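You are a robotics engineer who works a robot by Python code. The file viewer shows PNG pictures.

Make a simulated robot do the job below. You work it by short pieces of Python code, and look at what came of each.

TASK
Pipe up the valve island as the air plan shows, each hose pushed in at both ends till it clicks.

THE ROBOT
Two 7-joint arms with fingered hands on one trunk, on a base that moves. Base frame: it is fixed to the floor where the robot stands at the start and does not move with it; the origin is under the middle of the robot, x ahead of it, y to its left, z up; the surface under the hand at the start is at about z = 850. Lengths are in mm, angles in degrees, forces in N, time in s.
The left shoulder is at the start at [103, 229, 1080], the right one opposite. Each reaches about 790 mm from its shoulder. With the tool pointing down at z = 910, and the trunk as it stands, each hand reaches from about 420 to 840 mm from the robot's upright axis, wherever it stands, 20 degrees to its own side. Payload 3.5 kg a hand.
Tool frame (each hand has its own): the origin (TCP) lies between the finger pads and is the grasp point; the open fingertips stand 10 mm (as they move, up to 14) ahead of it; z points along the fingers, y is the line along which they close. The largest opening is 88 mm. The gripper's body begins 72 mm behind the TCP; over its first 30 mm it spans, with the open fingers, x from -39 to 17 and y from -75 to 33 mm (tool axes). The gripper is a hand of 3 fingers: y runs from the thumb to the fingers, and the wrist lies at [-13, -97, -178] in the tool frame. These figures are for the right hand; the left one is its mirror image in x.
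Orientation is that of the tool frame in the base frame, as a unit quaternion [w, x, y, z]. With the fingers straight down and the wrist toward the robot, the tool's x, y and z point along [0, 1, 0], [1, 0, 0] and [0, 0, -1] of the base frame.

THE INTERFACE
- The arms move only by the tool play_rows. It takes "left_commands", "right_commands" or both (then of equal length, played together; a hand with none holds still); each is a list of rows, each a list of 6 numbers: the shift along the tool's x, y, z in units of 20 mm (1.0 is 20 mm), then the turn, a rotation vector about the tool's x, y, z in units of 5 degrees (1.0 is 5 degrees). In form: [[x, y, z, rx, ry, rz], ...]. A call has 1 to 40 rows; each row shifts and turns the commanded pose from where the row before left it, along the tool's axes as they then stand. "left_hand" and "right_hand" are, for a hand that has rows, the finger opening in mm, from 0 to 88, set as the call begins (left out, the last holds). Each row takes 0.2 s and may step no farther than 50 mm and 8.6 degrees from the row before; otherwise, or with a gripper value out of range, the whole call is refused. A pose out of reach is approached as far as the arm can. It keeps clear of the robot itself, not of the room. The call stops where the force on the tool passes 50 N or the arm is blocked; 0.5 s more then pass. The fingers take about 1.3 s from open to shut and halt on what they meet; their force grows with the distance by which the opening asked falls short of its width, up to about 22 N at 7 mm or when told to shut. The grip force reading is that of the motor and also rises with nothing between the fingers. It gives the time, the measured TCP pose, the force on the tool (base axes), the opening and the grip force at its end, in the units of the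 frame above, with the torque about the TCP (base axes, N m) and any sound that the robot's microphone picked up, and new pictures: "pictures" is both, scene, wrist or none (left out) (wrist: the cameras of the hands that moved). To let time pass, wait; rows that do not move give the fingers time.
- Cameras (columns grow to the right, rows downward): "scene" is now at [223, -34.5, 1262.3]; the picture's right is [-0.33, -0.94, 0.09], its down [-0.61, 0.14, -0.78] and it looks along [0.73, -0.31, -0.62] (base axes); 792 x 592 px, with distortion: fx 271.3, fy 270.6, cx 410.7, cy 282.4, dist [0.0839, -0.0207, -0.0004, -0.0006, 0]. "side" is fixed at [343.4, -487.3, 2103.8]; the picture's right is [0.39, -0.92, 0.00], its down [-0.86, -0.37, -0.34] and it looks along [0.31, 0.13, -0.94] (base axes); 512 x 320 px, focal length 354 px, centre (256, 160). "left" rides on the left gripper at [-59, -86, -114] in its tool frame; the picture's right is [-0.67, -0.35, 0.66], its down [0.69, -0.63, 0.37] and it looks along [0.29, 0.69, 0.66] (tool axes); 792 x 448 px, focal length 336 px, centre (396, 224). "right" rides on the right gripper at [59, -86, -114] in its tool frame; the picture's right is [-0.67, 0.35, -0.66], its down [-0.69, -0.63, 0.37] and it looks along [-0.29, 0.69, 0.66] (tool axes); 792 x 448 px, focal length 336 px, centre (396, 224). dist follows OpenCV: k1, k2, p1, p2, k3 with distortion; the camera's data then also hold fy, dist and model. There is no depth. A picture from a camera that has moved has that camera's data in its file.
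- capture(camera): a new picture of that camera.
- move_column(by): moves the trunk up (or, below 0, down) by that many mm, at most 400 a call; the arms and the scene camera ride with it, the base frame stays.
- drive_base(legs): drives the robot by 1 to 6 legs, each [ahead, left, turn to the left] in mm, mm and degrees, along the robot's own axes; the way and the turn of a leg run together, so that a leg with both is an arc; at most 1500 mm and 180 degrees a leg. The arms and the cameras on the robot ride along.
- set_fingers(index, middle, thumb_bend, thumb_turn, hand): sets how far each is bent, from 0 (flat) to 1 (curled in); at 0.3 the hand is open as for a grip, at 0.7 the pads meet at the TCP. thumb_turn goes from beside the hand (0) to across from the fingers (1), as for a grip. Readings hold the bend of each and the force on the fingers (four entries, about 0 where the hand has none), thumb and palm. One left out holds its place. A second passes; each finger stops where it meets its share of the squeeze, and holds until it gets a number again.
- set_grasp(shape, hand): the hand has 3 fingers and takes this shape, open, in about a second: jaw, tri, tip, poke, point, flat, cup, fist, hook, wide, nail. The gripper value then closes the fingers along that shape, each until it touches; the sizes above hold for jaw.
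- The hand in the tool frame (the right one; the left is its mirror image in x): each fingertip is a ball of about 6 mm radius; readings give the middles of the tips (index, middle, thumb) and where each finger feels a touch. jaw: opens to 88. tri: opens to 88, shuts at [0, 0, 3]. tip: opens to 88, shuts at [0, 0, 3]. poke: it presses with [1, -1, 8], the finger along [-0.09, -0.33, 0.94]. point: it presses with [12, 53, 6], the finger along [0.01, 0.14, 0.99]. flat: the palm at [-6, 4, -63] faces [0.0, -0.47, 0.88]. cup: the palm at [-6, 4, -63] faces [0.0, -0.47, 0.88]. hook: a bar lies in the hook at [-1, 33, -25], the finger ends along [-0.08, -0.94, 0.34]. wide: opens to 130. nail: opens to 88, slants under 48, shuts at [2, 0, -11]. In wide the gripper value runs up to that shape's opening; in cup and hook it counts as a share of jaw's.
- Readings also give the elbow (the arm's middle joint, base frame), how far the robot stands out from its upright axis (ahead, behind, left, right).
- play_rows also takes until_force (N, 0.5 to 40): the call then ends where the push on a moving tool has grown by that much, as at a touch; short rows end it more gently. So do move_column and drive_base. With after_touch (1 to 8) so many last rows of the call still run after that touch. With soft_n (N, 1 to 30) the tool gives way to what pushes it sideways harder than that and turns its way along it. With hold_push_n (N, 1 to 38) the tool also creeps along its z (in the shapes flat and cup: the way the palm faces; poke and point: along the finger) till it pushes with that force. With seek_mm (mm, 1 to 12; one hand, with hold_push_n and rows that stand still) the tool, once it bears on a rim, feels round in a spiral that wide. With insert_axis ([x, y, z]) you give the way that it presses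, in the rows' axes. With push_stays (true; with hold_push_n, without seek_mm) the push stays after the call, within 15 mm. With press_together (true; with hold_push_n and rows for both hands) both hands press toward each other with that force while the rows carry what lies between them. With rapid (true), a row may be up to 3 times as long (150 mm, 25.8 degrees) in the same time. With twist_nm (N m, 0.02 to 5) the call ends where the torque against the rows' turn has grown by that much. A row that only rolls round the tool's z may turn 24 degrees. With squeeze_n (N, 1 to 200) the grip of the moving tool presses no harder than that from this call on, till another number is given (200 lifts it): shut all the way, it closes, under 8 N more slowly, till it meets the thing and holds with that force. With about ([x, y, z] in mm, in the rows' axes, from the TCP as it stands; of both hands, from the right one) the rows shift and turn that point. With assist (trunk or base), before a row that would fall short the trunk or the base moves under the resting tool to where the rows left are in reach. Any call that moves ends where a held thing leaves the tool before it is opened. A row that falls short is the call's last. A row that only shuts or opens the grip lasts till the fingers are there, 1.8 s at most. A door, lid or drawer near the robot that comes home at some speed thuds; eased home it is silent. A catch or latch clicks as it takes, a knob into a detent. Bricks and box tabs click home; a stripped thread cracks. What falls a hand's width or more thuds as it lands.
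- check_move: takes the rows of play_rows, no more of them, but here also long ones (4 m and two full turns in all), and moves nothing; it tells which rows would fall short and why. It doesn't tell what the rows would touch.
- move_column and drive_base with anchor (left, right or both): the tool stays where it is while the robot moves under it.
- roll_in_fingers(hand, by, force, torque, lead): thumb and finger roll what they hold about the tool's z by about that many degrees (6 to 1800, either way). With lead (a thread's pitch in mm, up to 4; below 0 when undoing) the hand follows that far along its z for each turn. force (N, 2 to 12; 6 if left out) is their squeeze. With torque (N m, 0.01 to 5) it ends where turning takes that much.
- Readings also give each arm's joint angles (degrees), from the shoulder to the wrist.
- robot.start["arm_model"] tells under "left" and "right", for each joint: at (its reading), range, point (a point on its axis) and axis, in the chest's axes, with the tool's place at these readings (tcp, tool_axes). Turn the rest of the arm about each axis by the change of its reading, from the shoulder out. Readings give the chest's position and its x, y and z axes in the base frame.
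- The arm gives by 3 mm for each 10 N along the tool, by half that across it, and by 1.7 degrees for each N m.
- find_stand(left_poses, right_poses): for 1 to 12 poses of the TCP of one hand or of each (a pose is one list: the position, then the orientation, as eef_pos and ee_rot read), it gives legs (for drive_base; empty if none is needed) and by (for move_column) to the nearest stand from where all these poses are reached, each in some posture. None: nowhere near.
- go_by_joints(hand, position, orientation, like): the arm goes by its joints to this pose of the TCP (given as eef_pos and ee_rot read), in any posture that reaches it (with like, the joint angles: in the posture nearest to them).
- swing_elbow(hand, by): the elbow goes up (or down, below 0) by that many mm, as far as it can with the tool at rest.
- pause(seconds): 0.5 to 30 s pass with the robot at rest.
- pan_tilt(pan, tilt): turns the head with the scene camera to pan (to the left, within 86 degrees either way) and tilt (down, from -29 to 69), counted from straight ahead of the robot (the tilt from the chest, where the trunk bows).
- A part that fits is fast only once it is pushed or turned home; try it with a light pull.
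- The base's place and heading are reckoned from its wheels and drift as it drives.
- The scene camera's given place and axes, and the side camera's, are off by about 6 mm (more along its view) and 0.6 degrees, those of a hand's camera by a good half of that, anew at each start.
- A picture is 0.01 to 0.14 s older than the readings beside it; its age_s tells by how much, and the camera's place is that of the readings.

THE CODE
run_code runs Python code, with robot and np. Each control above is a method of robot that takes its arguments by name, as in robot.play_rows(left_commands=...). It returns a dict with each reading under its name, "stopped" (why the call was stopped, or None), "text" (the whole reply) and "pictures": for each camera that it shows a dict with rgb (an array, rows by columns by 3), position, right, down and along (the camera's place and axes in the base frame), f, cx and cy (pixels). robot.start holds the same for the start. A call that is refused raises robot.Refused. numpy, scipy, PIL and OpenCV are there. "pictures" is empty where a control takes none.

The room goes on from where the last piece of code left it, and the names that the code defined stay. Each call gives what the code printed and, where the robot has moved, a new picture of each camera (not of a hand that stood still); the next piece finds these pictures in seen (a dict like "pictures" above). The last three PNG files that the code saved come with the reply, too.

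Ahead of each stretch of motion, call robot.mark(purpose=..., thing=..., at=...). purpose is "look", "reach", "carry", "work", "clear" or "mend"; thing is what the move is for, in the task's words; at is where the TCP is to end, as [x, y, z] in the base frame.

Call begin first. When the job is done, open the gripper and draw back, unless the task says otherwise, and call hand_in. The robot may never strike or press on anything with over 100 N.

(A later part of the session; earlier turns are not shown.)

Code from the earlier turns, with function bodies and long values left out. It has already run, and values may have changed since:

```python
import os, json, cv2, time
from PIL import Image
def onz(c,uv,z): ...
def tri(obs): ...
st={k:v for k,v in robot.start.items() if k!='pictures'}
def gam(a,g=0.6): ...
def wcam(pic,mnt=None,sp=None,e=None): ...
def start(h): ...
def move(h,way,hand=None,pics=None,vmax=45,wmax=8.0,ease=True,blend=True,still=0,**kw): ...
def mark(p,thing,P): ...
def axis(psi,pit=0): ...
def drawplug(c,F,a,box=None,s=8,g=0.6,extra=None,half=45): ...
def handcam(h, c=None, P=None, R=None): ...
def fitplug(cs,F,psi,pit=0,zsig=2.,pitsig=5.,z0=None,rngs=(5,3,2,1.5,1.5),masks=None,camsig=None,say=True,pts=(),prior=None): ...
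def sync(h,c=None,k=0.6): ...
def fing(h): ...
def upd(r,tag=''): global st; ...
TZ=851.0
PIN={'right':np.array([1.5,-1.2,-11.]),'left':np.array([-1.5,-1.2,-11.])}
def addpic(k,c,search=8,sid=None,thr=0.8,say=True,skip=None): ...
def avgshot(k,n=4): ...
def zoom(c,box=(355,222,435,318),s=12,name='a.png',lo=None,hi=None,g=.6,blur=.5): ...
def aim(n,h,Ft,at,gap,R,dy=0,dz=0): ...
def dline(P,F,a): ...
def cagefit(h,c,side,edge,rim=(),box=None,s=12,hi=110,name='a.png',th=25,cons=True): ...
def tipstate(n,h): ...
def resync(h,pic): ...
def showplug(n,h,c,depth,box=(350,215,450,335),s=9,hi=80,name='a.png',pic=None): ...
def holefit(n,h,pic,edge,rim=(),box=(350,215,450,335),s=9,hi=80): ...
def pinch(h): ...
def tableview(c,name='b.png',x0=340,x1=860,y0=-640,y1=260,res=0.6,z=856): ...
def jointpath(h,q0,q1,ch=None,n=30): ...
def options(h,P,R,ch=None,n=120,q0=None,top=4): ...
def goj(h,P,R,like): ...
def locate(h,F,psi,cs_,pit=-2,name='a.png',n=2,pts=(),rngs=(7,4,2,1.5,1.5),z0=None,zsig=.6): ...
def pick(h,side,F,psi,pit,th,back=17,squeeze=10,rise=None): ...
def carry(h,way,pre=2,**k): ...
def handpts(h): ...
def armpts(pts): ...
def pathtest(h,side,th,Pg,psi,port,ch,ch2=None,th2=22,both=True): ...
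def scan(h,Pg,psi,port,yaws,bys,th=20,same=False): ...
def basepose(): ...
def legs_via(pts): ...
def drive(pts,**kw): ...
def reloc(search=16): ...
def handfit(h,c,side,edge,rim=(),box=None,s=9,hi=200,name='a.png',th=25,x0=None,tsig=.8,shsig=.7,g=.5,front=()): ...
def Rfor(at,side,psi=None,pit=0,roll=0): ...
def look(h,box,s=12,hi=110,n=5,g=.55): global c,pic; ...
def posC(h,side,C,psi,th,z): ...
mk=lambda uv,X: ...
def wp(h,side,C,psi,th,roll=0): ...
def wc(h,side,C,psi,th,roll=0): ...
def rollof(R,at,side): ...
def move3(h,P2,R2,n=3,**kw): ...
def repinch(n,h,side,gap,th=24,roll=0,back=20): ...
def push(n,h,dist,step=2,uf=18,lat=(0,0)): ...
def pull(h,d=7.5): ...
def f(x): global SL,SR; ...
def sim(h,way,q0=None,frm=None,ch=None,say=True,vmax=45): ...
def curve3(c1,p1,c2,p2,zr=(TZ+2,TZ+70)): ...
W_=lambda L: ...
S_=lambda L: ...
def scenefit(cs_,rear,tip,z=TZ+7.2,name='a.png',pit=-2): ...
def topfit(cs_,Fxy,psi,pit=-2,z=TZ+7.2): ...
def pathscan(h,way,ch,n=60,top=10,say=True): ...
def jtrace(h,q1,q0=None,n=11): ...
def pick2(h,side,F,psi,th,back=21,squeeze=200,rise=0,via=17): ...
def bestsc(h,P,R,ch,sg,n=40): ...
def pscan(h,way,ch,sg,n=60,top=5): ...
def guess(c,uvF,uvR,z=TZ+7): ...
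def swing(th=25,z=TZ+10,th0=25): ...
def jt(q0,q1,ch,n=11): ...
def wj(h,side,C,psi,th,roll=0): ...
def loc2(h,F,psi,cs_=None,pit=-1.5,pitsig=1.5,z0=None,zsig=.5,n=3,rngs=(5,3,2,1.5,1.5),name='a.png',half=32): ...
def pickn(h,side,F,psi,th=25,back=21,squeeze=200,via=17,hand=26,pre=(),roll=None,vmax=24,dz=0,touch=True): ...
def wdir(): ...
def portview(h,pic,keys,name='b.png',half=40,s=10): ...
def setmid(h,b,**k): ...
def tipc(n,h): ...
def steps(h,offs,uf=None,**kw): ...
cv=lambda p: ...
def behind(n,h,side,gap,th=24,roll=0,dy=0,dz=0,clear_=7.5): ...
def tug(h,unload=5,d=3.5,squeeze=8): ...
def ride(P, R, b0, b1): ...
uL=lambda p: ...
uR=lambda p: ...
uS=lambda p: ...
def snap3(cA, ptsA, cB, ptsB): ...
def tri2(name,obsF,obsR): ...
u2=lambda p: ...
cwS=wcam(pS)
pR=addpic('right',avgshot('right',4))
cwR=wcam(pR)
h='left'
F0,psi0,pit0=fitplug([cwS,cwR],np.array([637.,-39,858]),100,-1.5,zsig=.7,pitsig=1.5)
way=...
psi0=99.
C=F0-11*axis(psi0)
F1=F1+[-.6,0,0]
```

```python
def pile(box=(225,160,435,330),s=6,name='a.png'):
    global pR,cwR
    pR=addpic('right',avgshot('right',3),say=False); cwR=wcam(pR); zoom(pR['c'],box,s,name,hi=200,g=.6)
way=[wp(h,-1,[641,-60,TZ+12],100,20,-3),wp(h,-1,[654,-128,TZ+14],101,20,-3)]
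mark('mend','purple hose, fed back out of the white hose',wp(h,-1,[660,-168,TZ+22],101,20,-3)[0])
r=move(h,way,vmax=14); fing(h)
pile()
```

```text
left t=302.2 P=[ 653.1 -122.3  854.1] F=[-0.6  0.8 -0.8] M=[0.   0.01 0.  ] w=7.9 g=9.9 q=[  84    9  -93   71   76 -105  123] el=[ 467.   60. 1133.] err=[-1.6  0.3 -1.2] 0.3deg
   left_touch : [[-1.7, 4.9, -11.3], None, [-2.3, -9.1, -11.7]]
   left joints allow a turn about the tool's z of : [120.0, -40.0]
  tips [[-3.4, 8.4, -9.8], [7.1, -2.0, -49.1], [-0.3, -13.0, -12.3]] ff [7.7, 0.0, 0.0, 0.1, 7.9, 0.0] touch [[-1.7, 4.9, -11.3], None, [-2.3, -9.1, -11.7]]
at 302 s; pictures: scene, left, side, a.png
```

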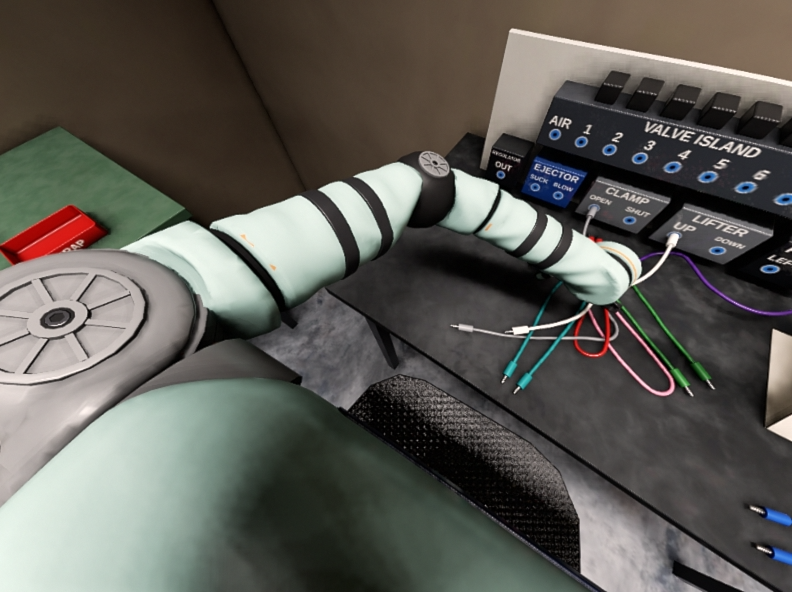

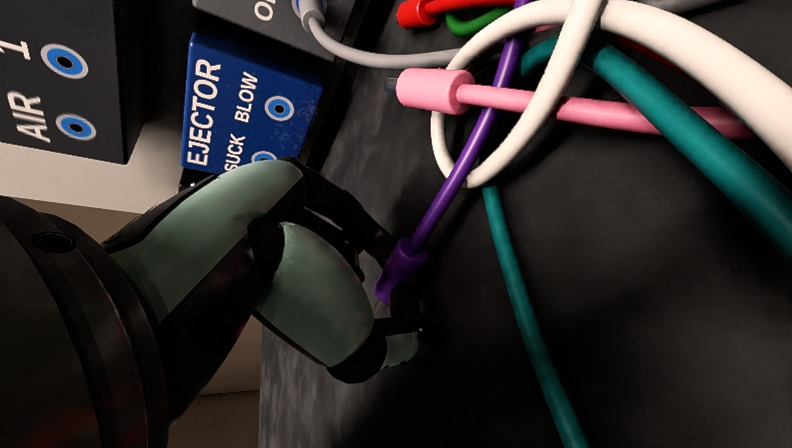

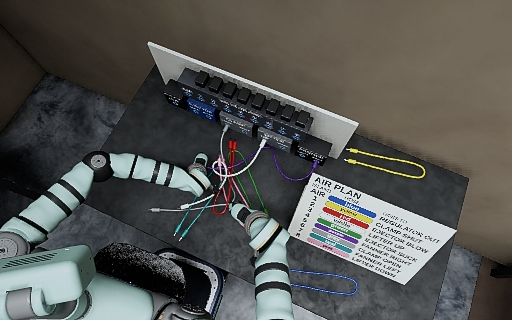

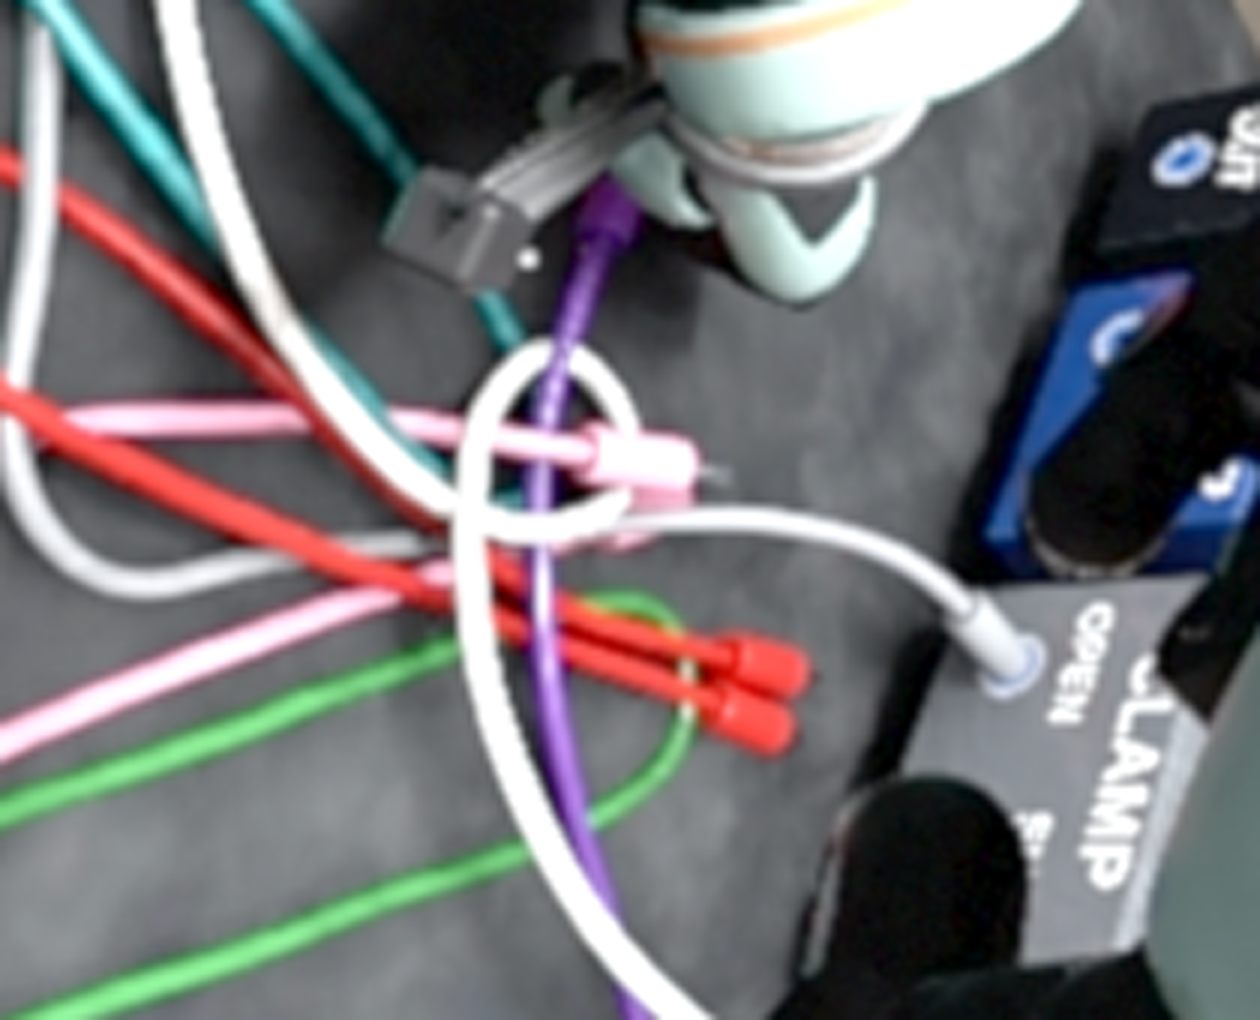

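```python
c=avgshot(h,3); cw=handcam(h,c,*sync(h,c))
uR6=lambda p:np.array(p)/6+[225,160]
for nm,a,b in [('apex',(455,180),(562,348)),('pinkx',(497,100),(543,445)),('shoulder',(412,249),(603,236)),('pinkrear',(461,92),(595,457))]:
    X,e=tri([(cw,np.array(a,float)),(cwR,uR6(b))]); print(nm,X.round(1)-[0,0,TZ],e)
P,R=start(h); print('PIN',P+R@PIN[h]-[0,0,TZ])
Image.fromarray(cv2.resize(gam(c['rgb'][0:330,330:660],.55),None,fx=3.5,fy=3.5,interpolation=cv2.INTER_CUBIC)).save('a.png')
```

```text
apex [ 660.4 -180.    15.4] [array([ 2.5, -1.1]), array([ 0.5, -0.4])]
pinkx [ 667.6 -206.4   16.4] [array([-0.9,  0.1]), array([-0.2,  0. ])]
shoulder [ 651.5 -151.    19.8] [array([ 0.1, -0.4]), array([-0. , -0.1])]
pinkrear [ 680.6 -200.2   20.2] [array([-0.3,  0.1]), array([-0.1,  0. ])]
PIN [ 653.45 -127.3    13.48]
at 302 s; pictures: a.png
```

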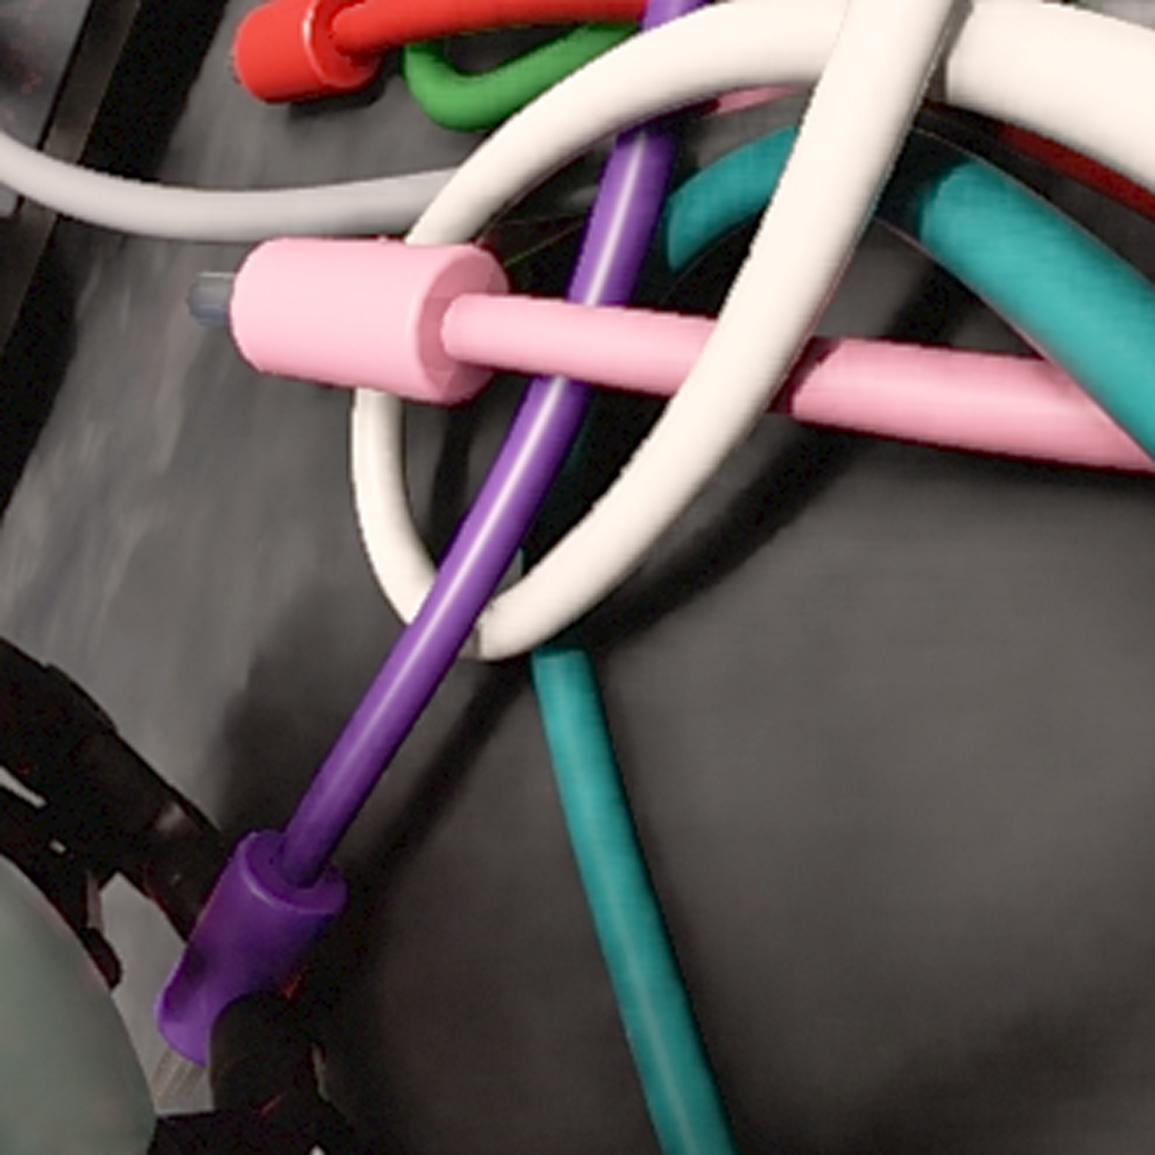

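```python
way=[wp(h,-1,[656,-146,TZ+23],101,20,-3),wp(h,-1,[661,-175,TZ+25],101,20,-3)]
r=move(h,way,vmax=9); fing(h)
pile()
c=avgshot(h,3); cw=handcam(h,c,*sync(h,c))
Image.fromarray(cv2.resize(gam(c['rgb'][50:380,300:630],.5),None,fx=3.5,fy=3.5,interpolation=cv2.INTER_CUBIC)).save('b.png')
```

```text
left t=304.2 P=[ 661.7 -171.9  865.9] F=[-1.   0.1  0.1] M=[-0.03 -0.04  0.01] w=7.9 g=9.9 q=[  86   -1  -91   57   76 -105  119] el=[ 456.    9. 1131.] err=[ 0.  -2.3 -0.4] 0.2deg
   left_touch : [[-2.9, 4.5, -11.3], None, [-1.8, -8.3, -12.0]]
   left joints allow a turn about the tool's z of : [110.0, -20.0]
  tips [[-2.5, 8.7, -10.7], [7.1, -2.0, -49.1], [-2.9, -13.3, -11.7]] ff [7.9, 0.0, 0.1, 0.1, 7.8, 0.0] touch [[-2.9, 4.5, -11.3], None, [-1.8, -8.3, -12.0]]
at 306 s; pictures: scene, left, side, a.png, b.png
```

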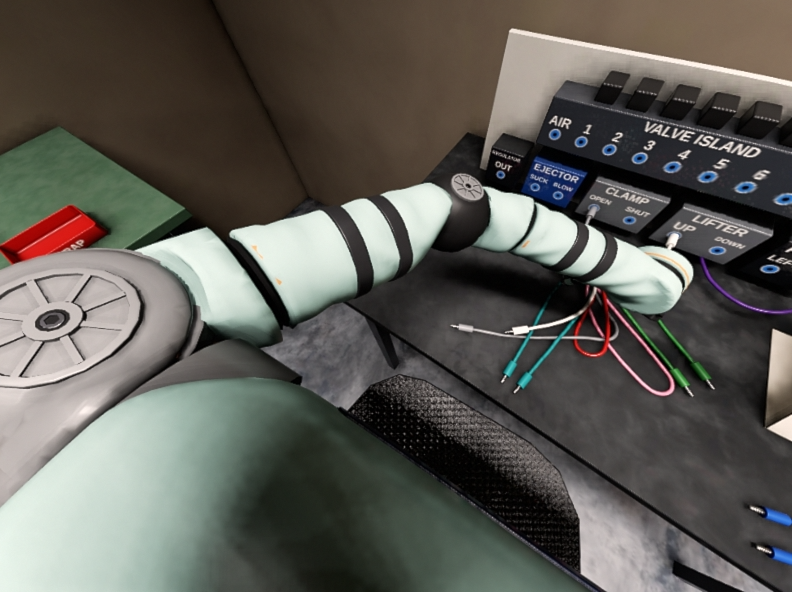

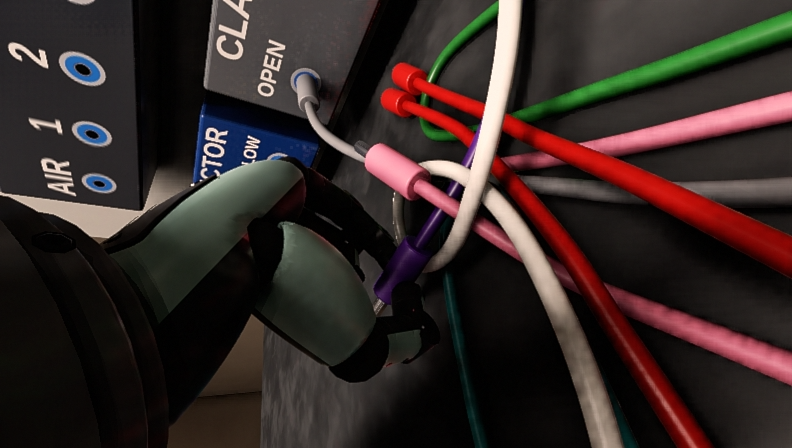

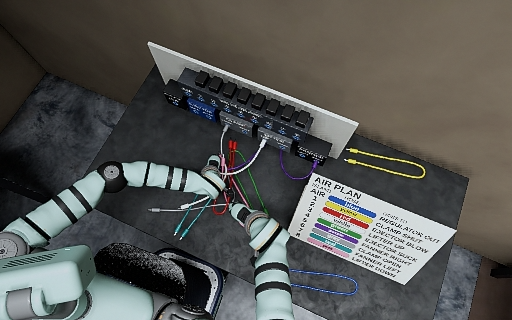

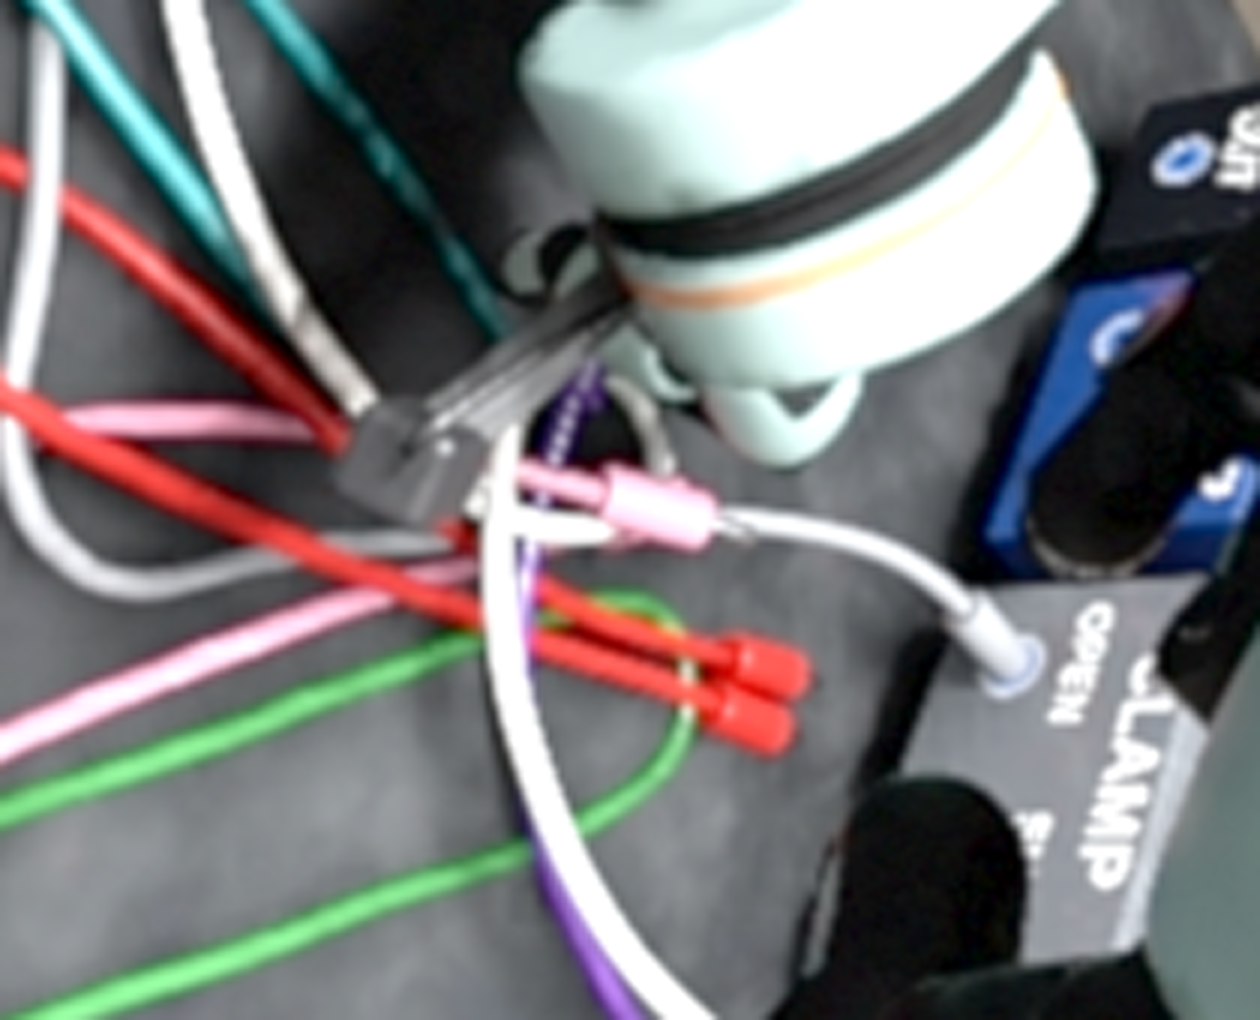

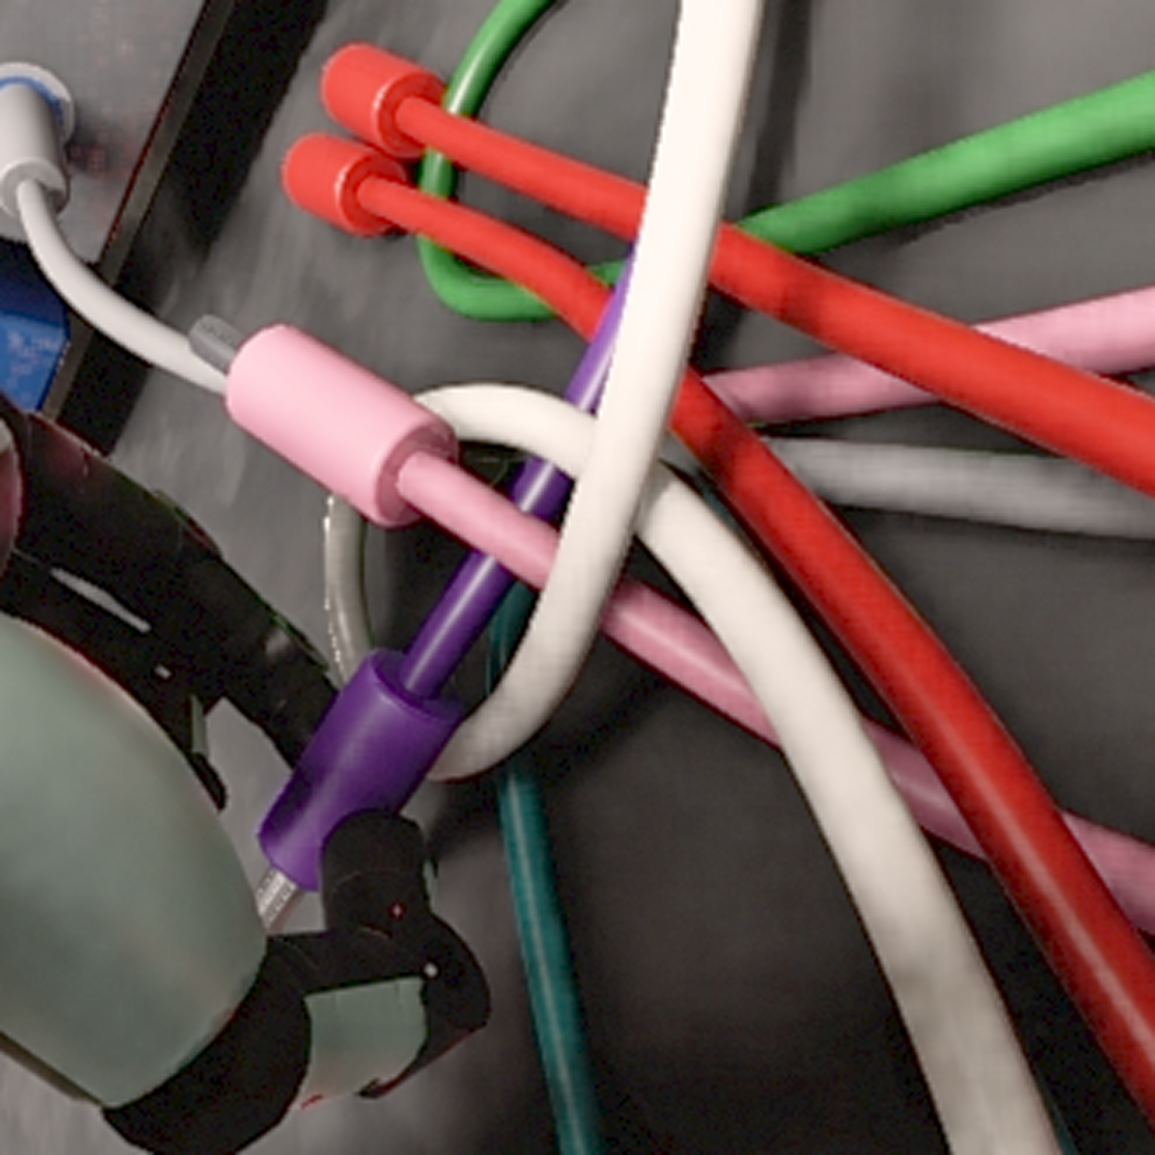

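```python
uL35=lambda p:np.array(p)/3.5+[300,50]
for nm,a,b in [('pinkrear',(412,472),(605,490)),('pinktip',(200,333),(748,530))]:
    X,e=tri([(cw,uL35(a)),(cwR,uR6(b))]); print(nm,X.round(1)-[0,0,TZ],e)
P,R=start(h); print('PIN',P+R@PIN[h]-[0,0,TZ])
print('far side'); W=snap3(cw,[uL35(p) for p in [(352,670),(345,600),(345,510),(440,405),(500,412),(570,440)]],cwR,[uR6(p) for p in [(600,378),(635,395),(660,435),(668,475),(650,510),(610,527),(560,527),(520,520)]])
for z in (7,10,13): print(z,onz(cw,uL35((400,735)),TZ+z).round(1),onz(cw,uL35((450,762)),TZ+z).round(1))
print('shoulder',onz(cw,uL35((415,690)),TZ+25))
```

```text
pinkrear [ 680.8 -211.9   29.6] [array([-0.6,  1.1]), array([-0.1,  0.3])]
pinktip [ 715.  -199.7   44.9] [array([-0.6,  1. ]), array([-0.1,  0.3])]
PIN [ 661.22 -175.62   24.62]
far side
[ 681. -178.   19.] 0.5
[ 697. -175.   14.] 0.2
[ 707. -183.   16.] 0.1
[ 686. -218.   28.] 0.6
[ 676. -227.   29.] 0.2
[ 667. -231.   27.] 0.2
7 [ 677.4 -169.3  858. ] [ 667.4 -177.7  858. ]
10 [ 674.6 -173.   861. ] [ 664.9 -181.1  861. ]
13 [ 671.8 -176.7  864. ] [ 662.4 -184.5  864. ]
shoulder [ 663.16 -196.22  876.  ]
at 306 s; pictures: none, as the robot has not moved
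```

```python
mark('clear','purple hose',wp(h,-1,[680,-178,TZ+60],112,15,-3)[0])
r=move(h,[wp(h,-1,[661,-177,TZ+21],101,20,-3)],vmax=4)
r=upd(robot.play_rows(left_commands=[[0]*6]*3,left_hand=20))
r=move(h,[wp(h,-1,[661,-175,TZ+40],102,19,-3),wp(h,-1,[682,-178,TZ+58],114,15,-3)],vmax=16)
pile()
c=avgshot(h,3); cw=handcam(h,c,*sync(h,c))
Image.fromarray(cv2.resize(gam(c['rgb'][50:380,300:630],.5),None,fx=3.5,fy=3.5,interpolation=cv2.INTER_CUBIC)).save('b.png')
```

```text
left t=307.1 P=[ 660.3 -172.6  861.8] F=[-0.2  0.6  0.4] M=[0.01 0.   0.02] w=7.9 g=9.6 q=[  85   -1  -91   56   76 -104  118] el=[ 452.    5. 1130.] err=[-1.4 -1.1 -0.5] 0.3deg
   left_touch : [[-2.9, 5.3, -11.1], None, [-1.9, -9.0, -11.9]]
   left joints allow a turn about the tool's z of : [110.0, -20.0]
left t=310.0 P=[ 681.  -173.   898.7] F=[ 0.8 -0.3  0.3] M=[-0.03  0.02 -0.01] w=21.1 g=0.1 q=[  90   -3  -87   48   84 -108  124] el=[ 451.  -10. 1148.] err=[-0.8  0.4 -0.1] 0.4deg
   left joints allow a turn about the tool's z of : [110.0, -10.0]
at 310 s; pictures: scene, left, side, a.png, b.png
```

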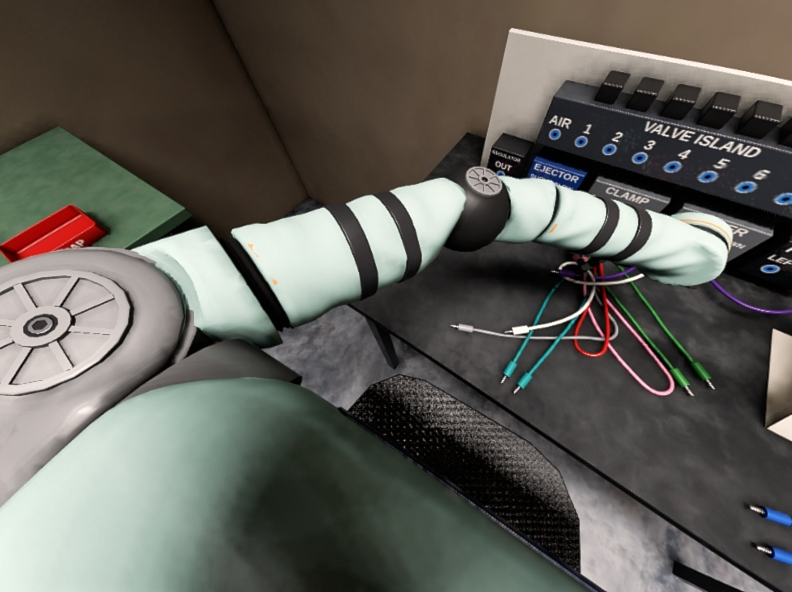

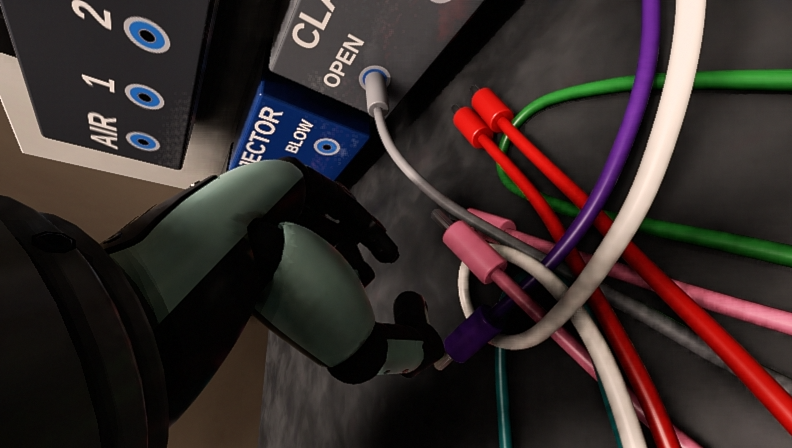

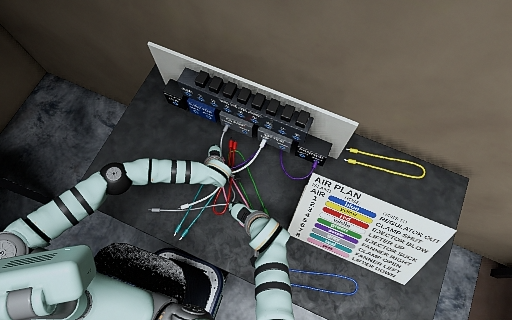

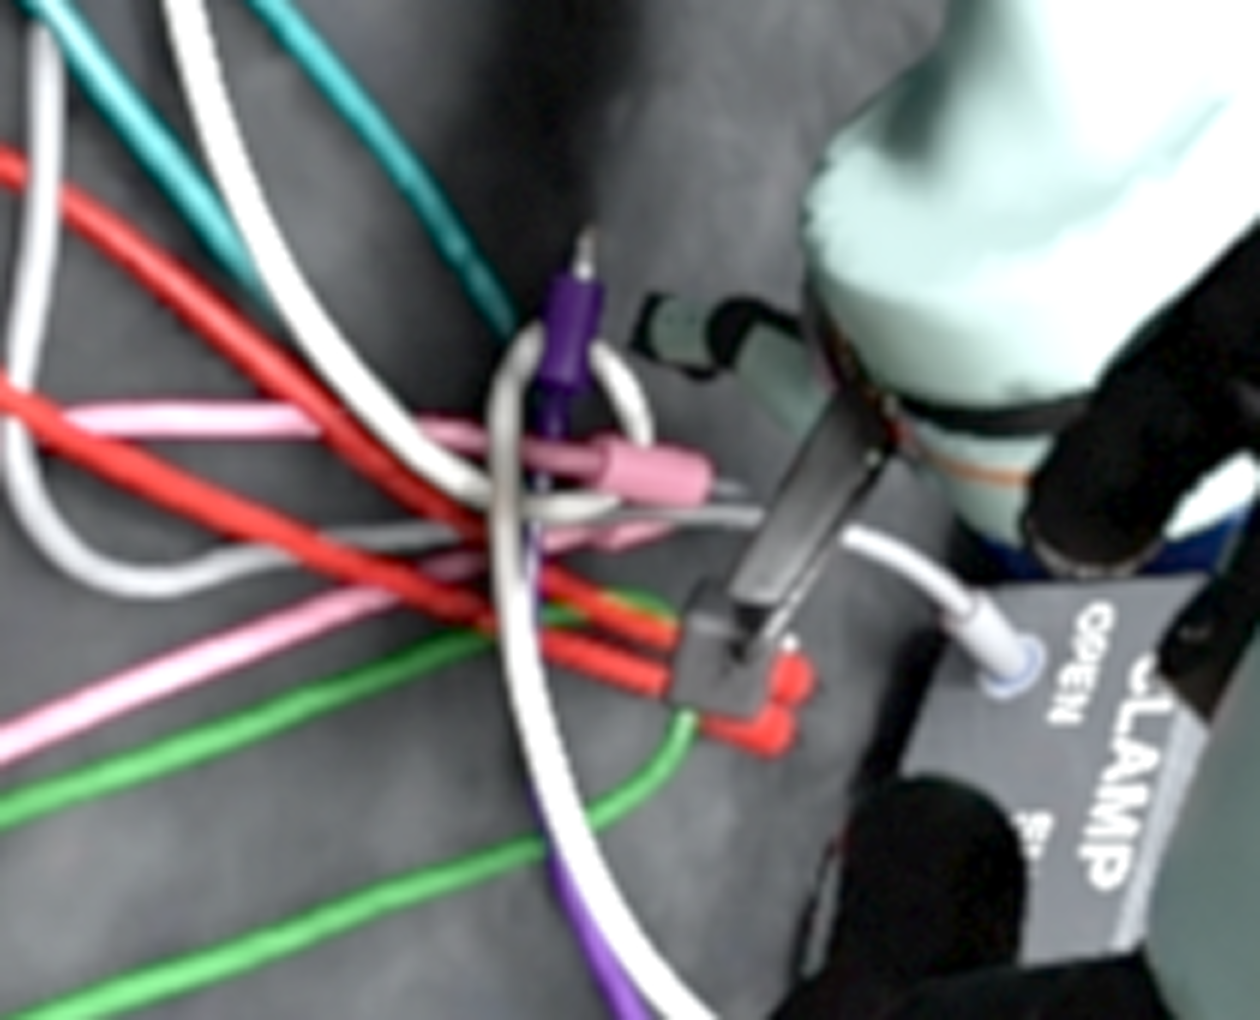

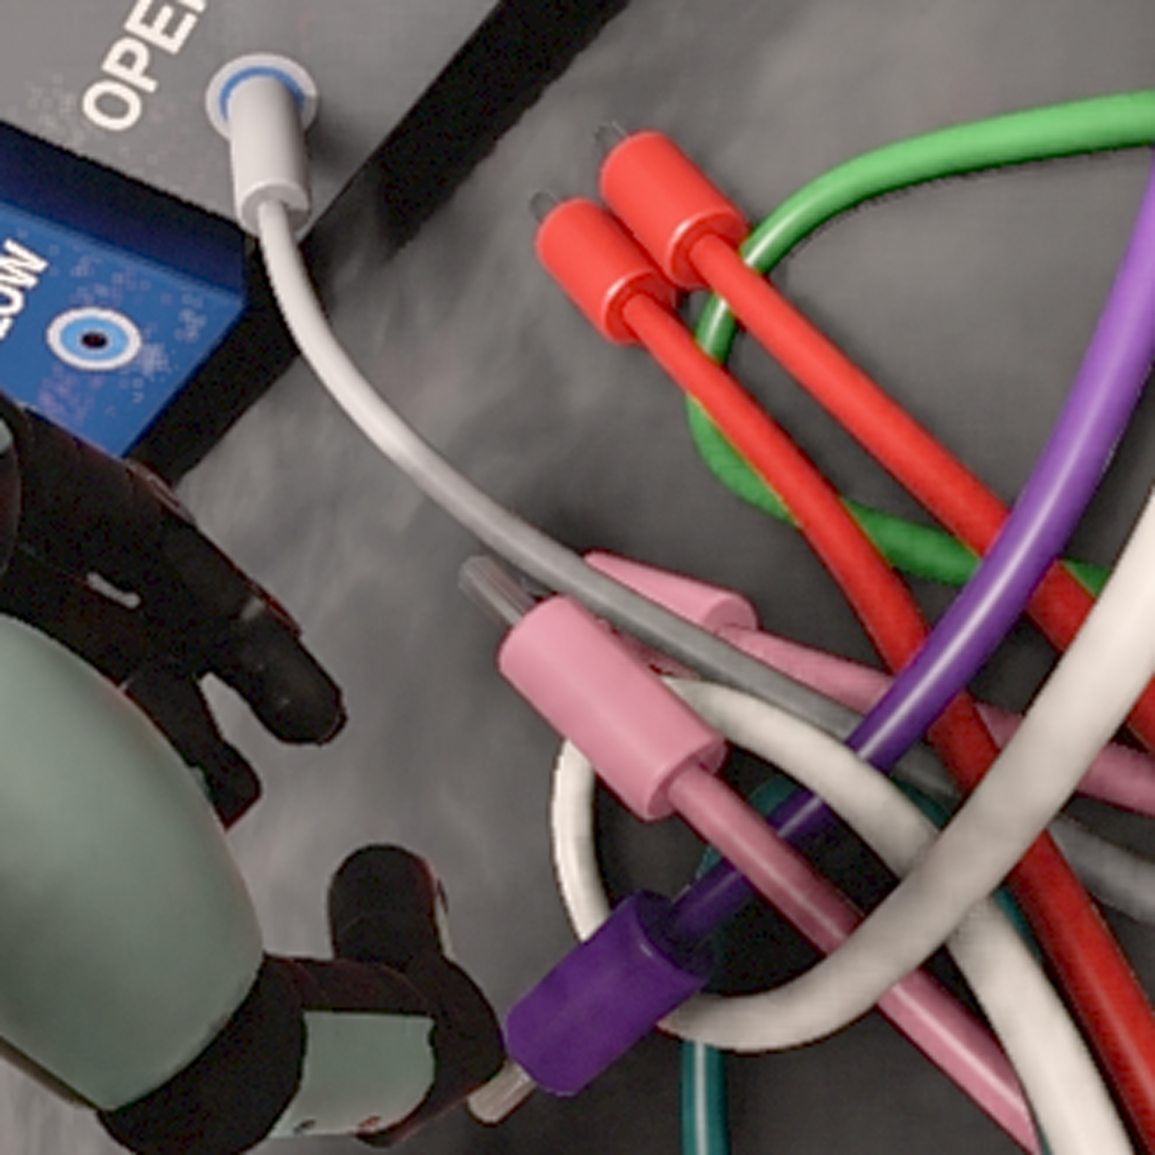

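```python
pS=addpic('scene',avgshot('scene',3),say=False); cwS=wcam(pS)
for nm,a,b in [('pinkrear',(688,780),(604,463)),('pinktip',(472,570),(745,492)),('purrear',(680,925),(560,385)),('purtip',(480,1112),(587,232))]:
    X,e=tri([(cw,uL35(a)),(cwR,uR6(b))]); print(nm,X.round(1)-[0,0,TZ],e)
for a in [(595,915),(575,860),(572,810),(580,760)]:
    print([ (onz(cw,uL35(a),TZ+z)[:2].round(0).tolist()) for z in (5,10,15)])
for b in [(600,352),(620,378),(635,405),(640,435)]:
    print([ (onz(cwR,uR6(b),TZ+z)[:2].round(0).tolist()) for z in (5,10,15)])
zoom(pS['c'],(535,240,625,310),12,'a.png',hi=200,g=.55)
```

```text
pinkrear [ 680.5 -203.    24.2] [array([-1.3,  0.2]), array([-0.3,  0.2])]
pinktip [ 718.3 -183.3   34.4] [array([0.3, 0.2]), array([0.1, 0. ])]
purrear [ 667.9 -186.1   10.4] [array([-0.8,  0. ]), array([-0.2,  0.1])]
purtip [ 649.1 -151.1   17.6] [array([2.1, 0.6]), array([ 0.7, -0.2])]
[[675.0, -167.0], [673.0, -172.0], [672.0, -176.0]]
[[684.0, -165.0], [682.0, -170.0], [680.0, -174.0]]
[[691.0, -166.0], [689.0, -171.0], [687.0, -176.0]]
[[698.0, -170.0], [696.0, -175.0], [693.0, -179.0]]
[[678.0, -165.0], [674.0, -169.0], [671.0, -173.0]]
[[688.0, -166.0], [684.0, -170.0], [680.0, -174.0]]
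[[696.0, -168.0], [692.0, -172.0], [688.0, -176.0]]
[[702.0, -174.0], [698.0, -177.0], [694.0, -181.0]]
at 310 s; pictures: a.png
```

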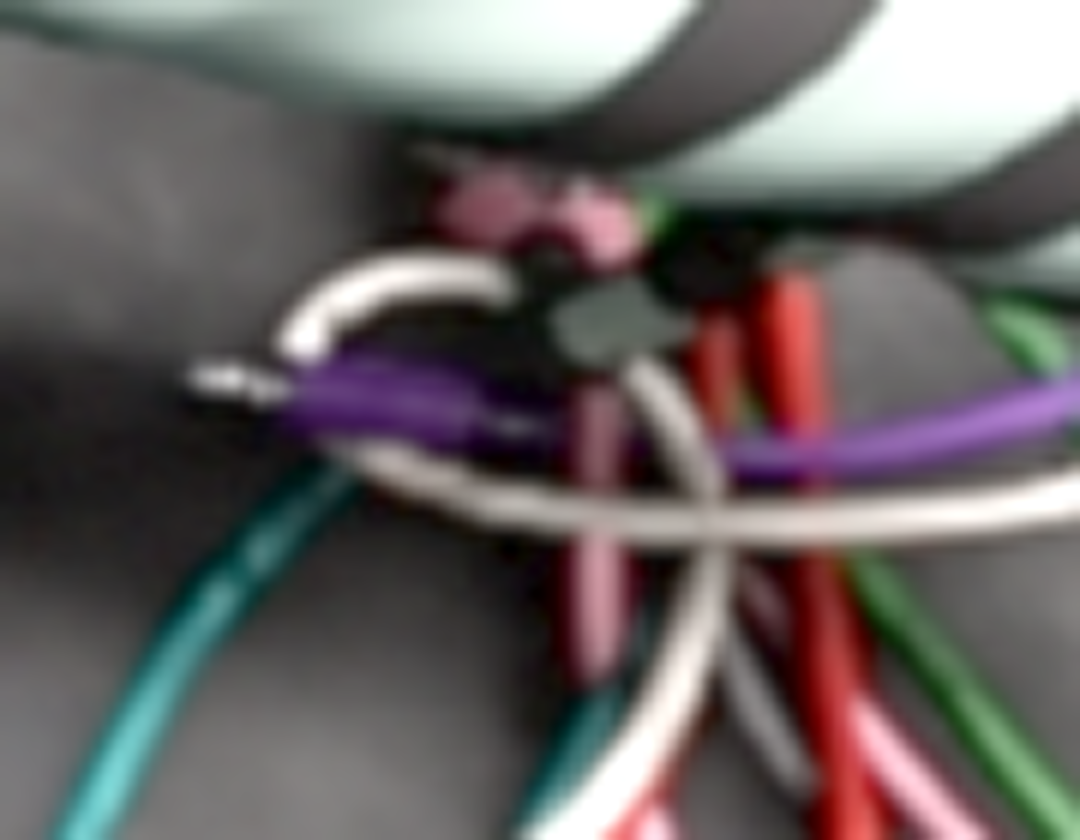

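```python
uS12=lambda p:np.array(p)/12+[535,240]
W=snap3(cw,[uL35(p) for p in [(595,915),(575,860),(572,810),(580,760)]],cwS,[uS12(p) for p in [(300,345),(320,310),(360,285),(420,272),(470,275),(505,285)]])
X,e=tri([(cw,uL35((480,1112))),(cwR,uR6((587,232))),(cwS,uS12((190,378)))]); print('purtip',X-[0,0,TZ],e)
X,e=tri([(cw,uL35((680,925))),(cwR,uR6((560,385))),(cwS,uS12((475,418)))]); print('purrear',X-[0,0,TZ],e)
for psi in (110,120,130,140):
    print(psi); sim(h,[wp(h,-1,[682,-174,TZ+40],psi,15,-3),wp(h,-1,[682,-174,TZ+10],psi,15,-3),wp(h,-1,[700,-140,TZ+30],psi,15,-3),wp(h,-1,[690,-125,TZ+130],psi,15,-3)])
```

```text
[ 675. -166.    4.] 1.8
[ 683. -166.    5.] 0.7
[ 690. -169.    7.] 1.3
[ 689. -187.   24.] 0.5
purtip [ 649.47 -150.43   17.08] [array([ 1.9, -0. ]), array([ 0.7, -0.3]), array([0. , 0.1])]
purrear [ 664.75 -191.95   17.87] [array([-0.4,  2.9]), array([0.6, 1.2]), array([-0.4,  0.2])]
110
0 q [  87   -2  -89   48   79 -102  120] minscore 21 lim 21 arm 178 hand 53 body 168
1 q [ 85  -6 -91  42  76 -97 118] minscore 17 lim 17 arm 150 hand 23 body 159
2 q [ 86   2 -90  50  77 -98 117] minscore 25 lim 25 arm 169 hand 43 body 179
3 q [  97   14  -89   68   92 -109  125] minscore 30 lim 30 arm 199 hand 76 body 190
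120
0 q [  90   -9  -92   35   87 -104  124] minscore 14 lim 14 arm 179 hand 53 body 151
1 q [ 85 -15 -89  24  79 -99 118] minscore 4 lim 4 arm 150 hand 23 body 133
2 q [  88   -4  -93   38   85 -101  121] minscore 18 lim 18 arm 170 hand 43 body 164
3 q [ 100    9  -92   61  100 -113  132] minscore 24 lim 24 arm 195 hand 76 body 177
130
0 q [  90  -20  -95    5   92 -100  115] minscore -142 lim -15 arm 183 hand 61 body 117
1 q [  86  -20  -88   13   82 -100  121] minscore -108 lim -7 arm 152 hand 26 body 116
2 q [  87  -17  -87   11   82 -100  116] minscore -101 lim -9 arm 168 hand 43 body 126
3 q [  98    5  -89   51  105 -121  139] minscore 14 lim 14 arm 188 hand 76 body 161
140
0 q [  87  -18  -73   17   78 -116  135] minscore -144 lim -15 arm 176 hand 55 body 117
1 q [  86  -20  -88   12   87 -104  130] minscore -120 lim -8 arm 156 hand 29 body 116
2 q [  84   -7  -76   35   72 -120  139] minscore -150 lim 15 arm 180 hand 73 body 157
3 q [  96  -20   -2    5   16 -120  121] minscore -109 lim -15 arm 186 hand 79 body 121
at 310 s; pictures: none, as the robot has not moved
```

```python
C=np.array([691,-172.5,TZ+9.5]); way=[wp(h,-1,C+[0,0,22],113,12,-3),wp(h,-1,C,113,12,-3)]; sim(h,way)
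mark('mend','white hose, curled round the purple and pink plugs',way[-1][0])
r=move(h,way,vmax=14,hand=18)
print(st['left_touch'] if 'left_touch' in st else None)
c=avgshot(h,3); cw=handcam(h,c,*sync(h,c))
Image.fromarray(cv2.resize(gam(c['rgb'][150:380,300:530],.45),None,fx=5,fy=5,interpolation=cv2.INTER_CUBIC)).save('b.png')
P,R=start(h); print('PIN',P+R@PIN[h]-[0,0,TZ])
```

```text
0 q [ 87  -3 -88  44  77 -99 121] minscore 20 lim 20 arm 171 hand 45 body 166
1 q [ 85  -6 -90  39  75 -95 118] minscore 17 lim 17 arm 151 hand 23 body 158
left t=311.4 P=[ 692.6 -168.9  856.1] F=[ 5.3 -2.3 15.6] M=[-0.22  0.54  0.19] w=18.2 g=0.1 q=[ 85  -5 -89  41  76 -96 119] el=[ 445.  -13. 1124.] err=[ 1.4 -0.5  6. ] 0.4deg
   left_touch : [None, None, [1.1, -31.5, -11.5]]
   left joints allow a turn about the tool's z of : [100.0, -10.0]
[None, None, [1.1, -31.5, -11.5]]
PIN [ 693.23 -172.87   15.04]
at 312 s; pictures: scene, left, side, b.png
```

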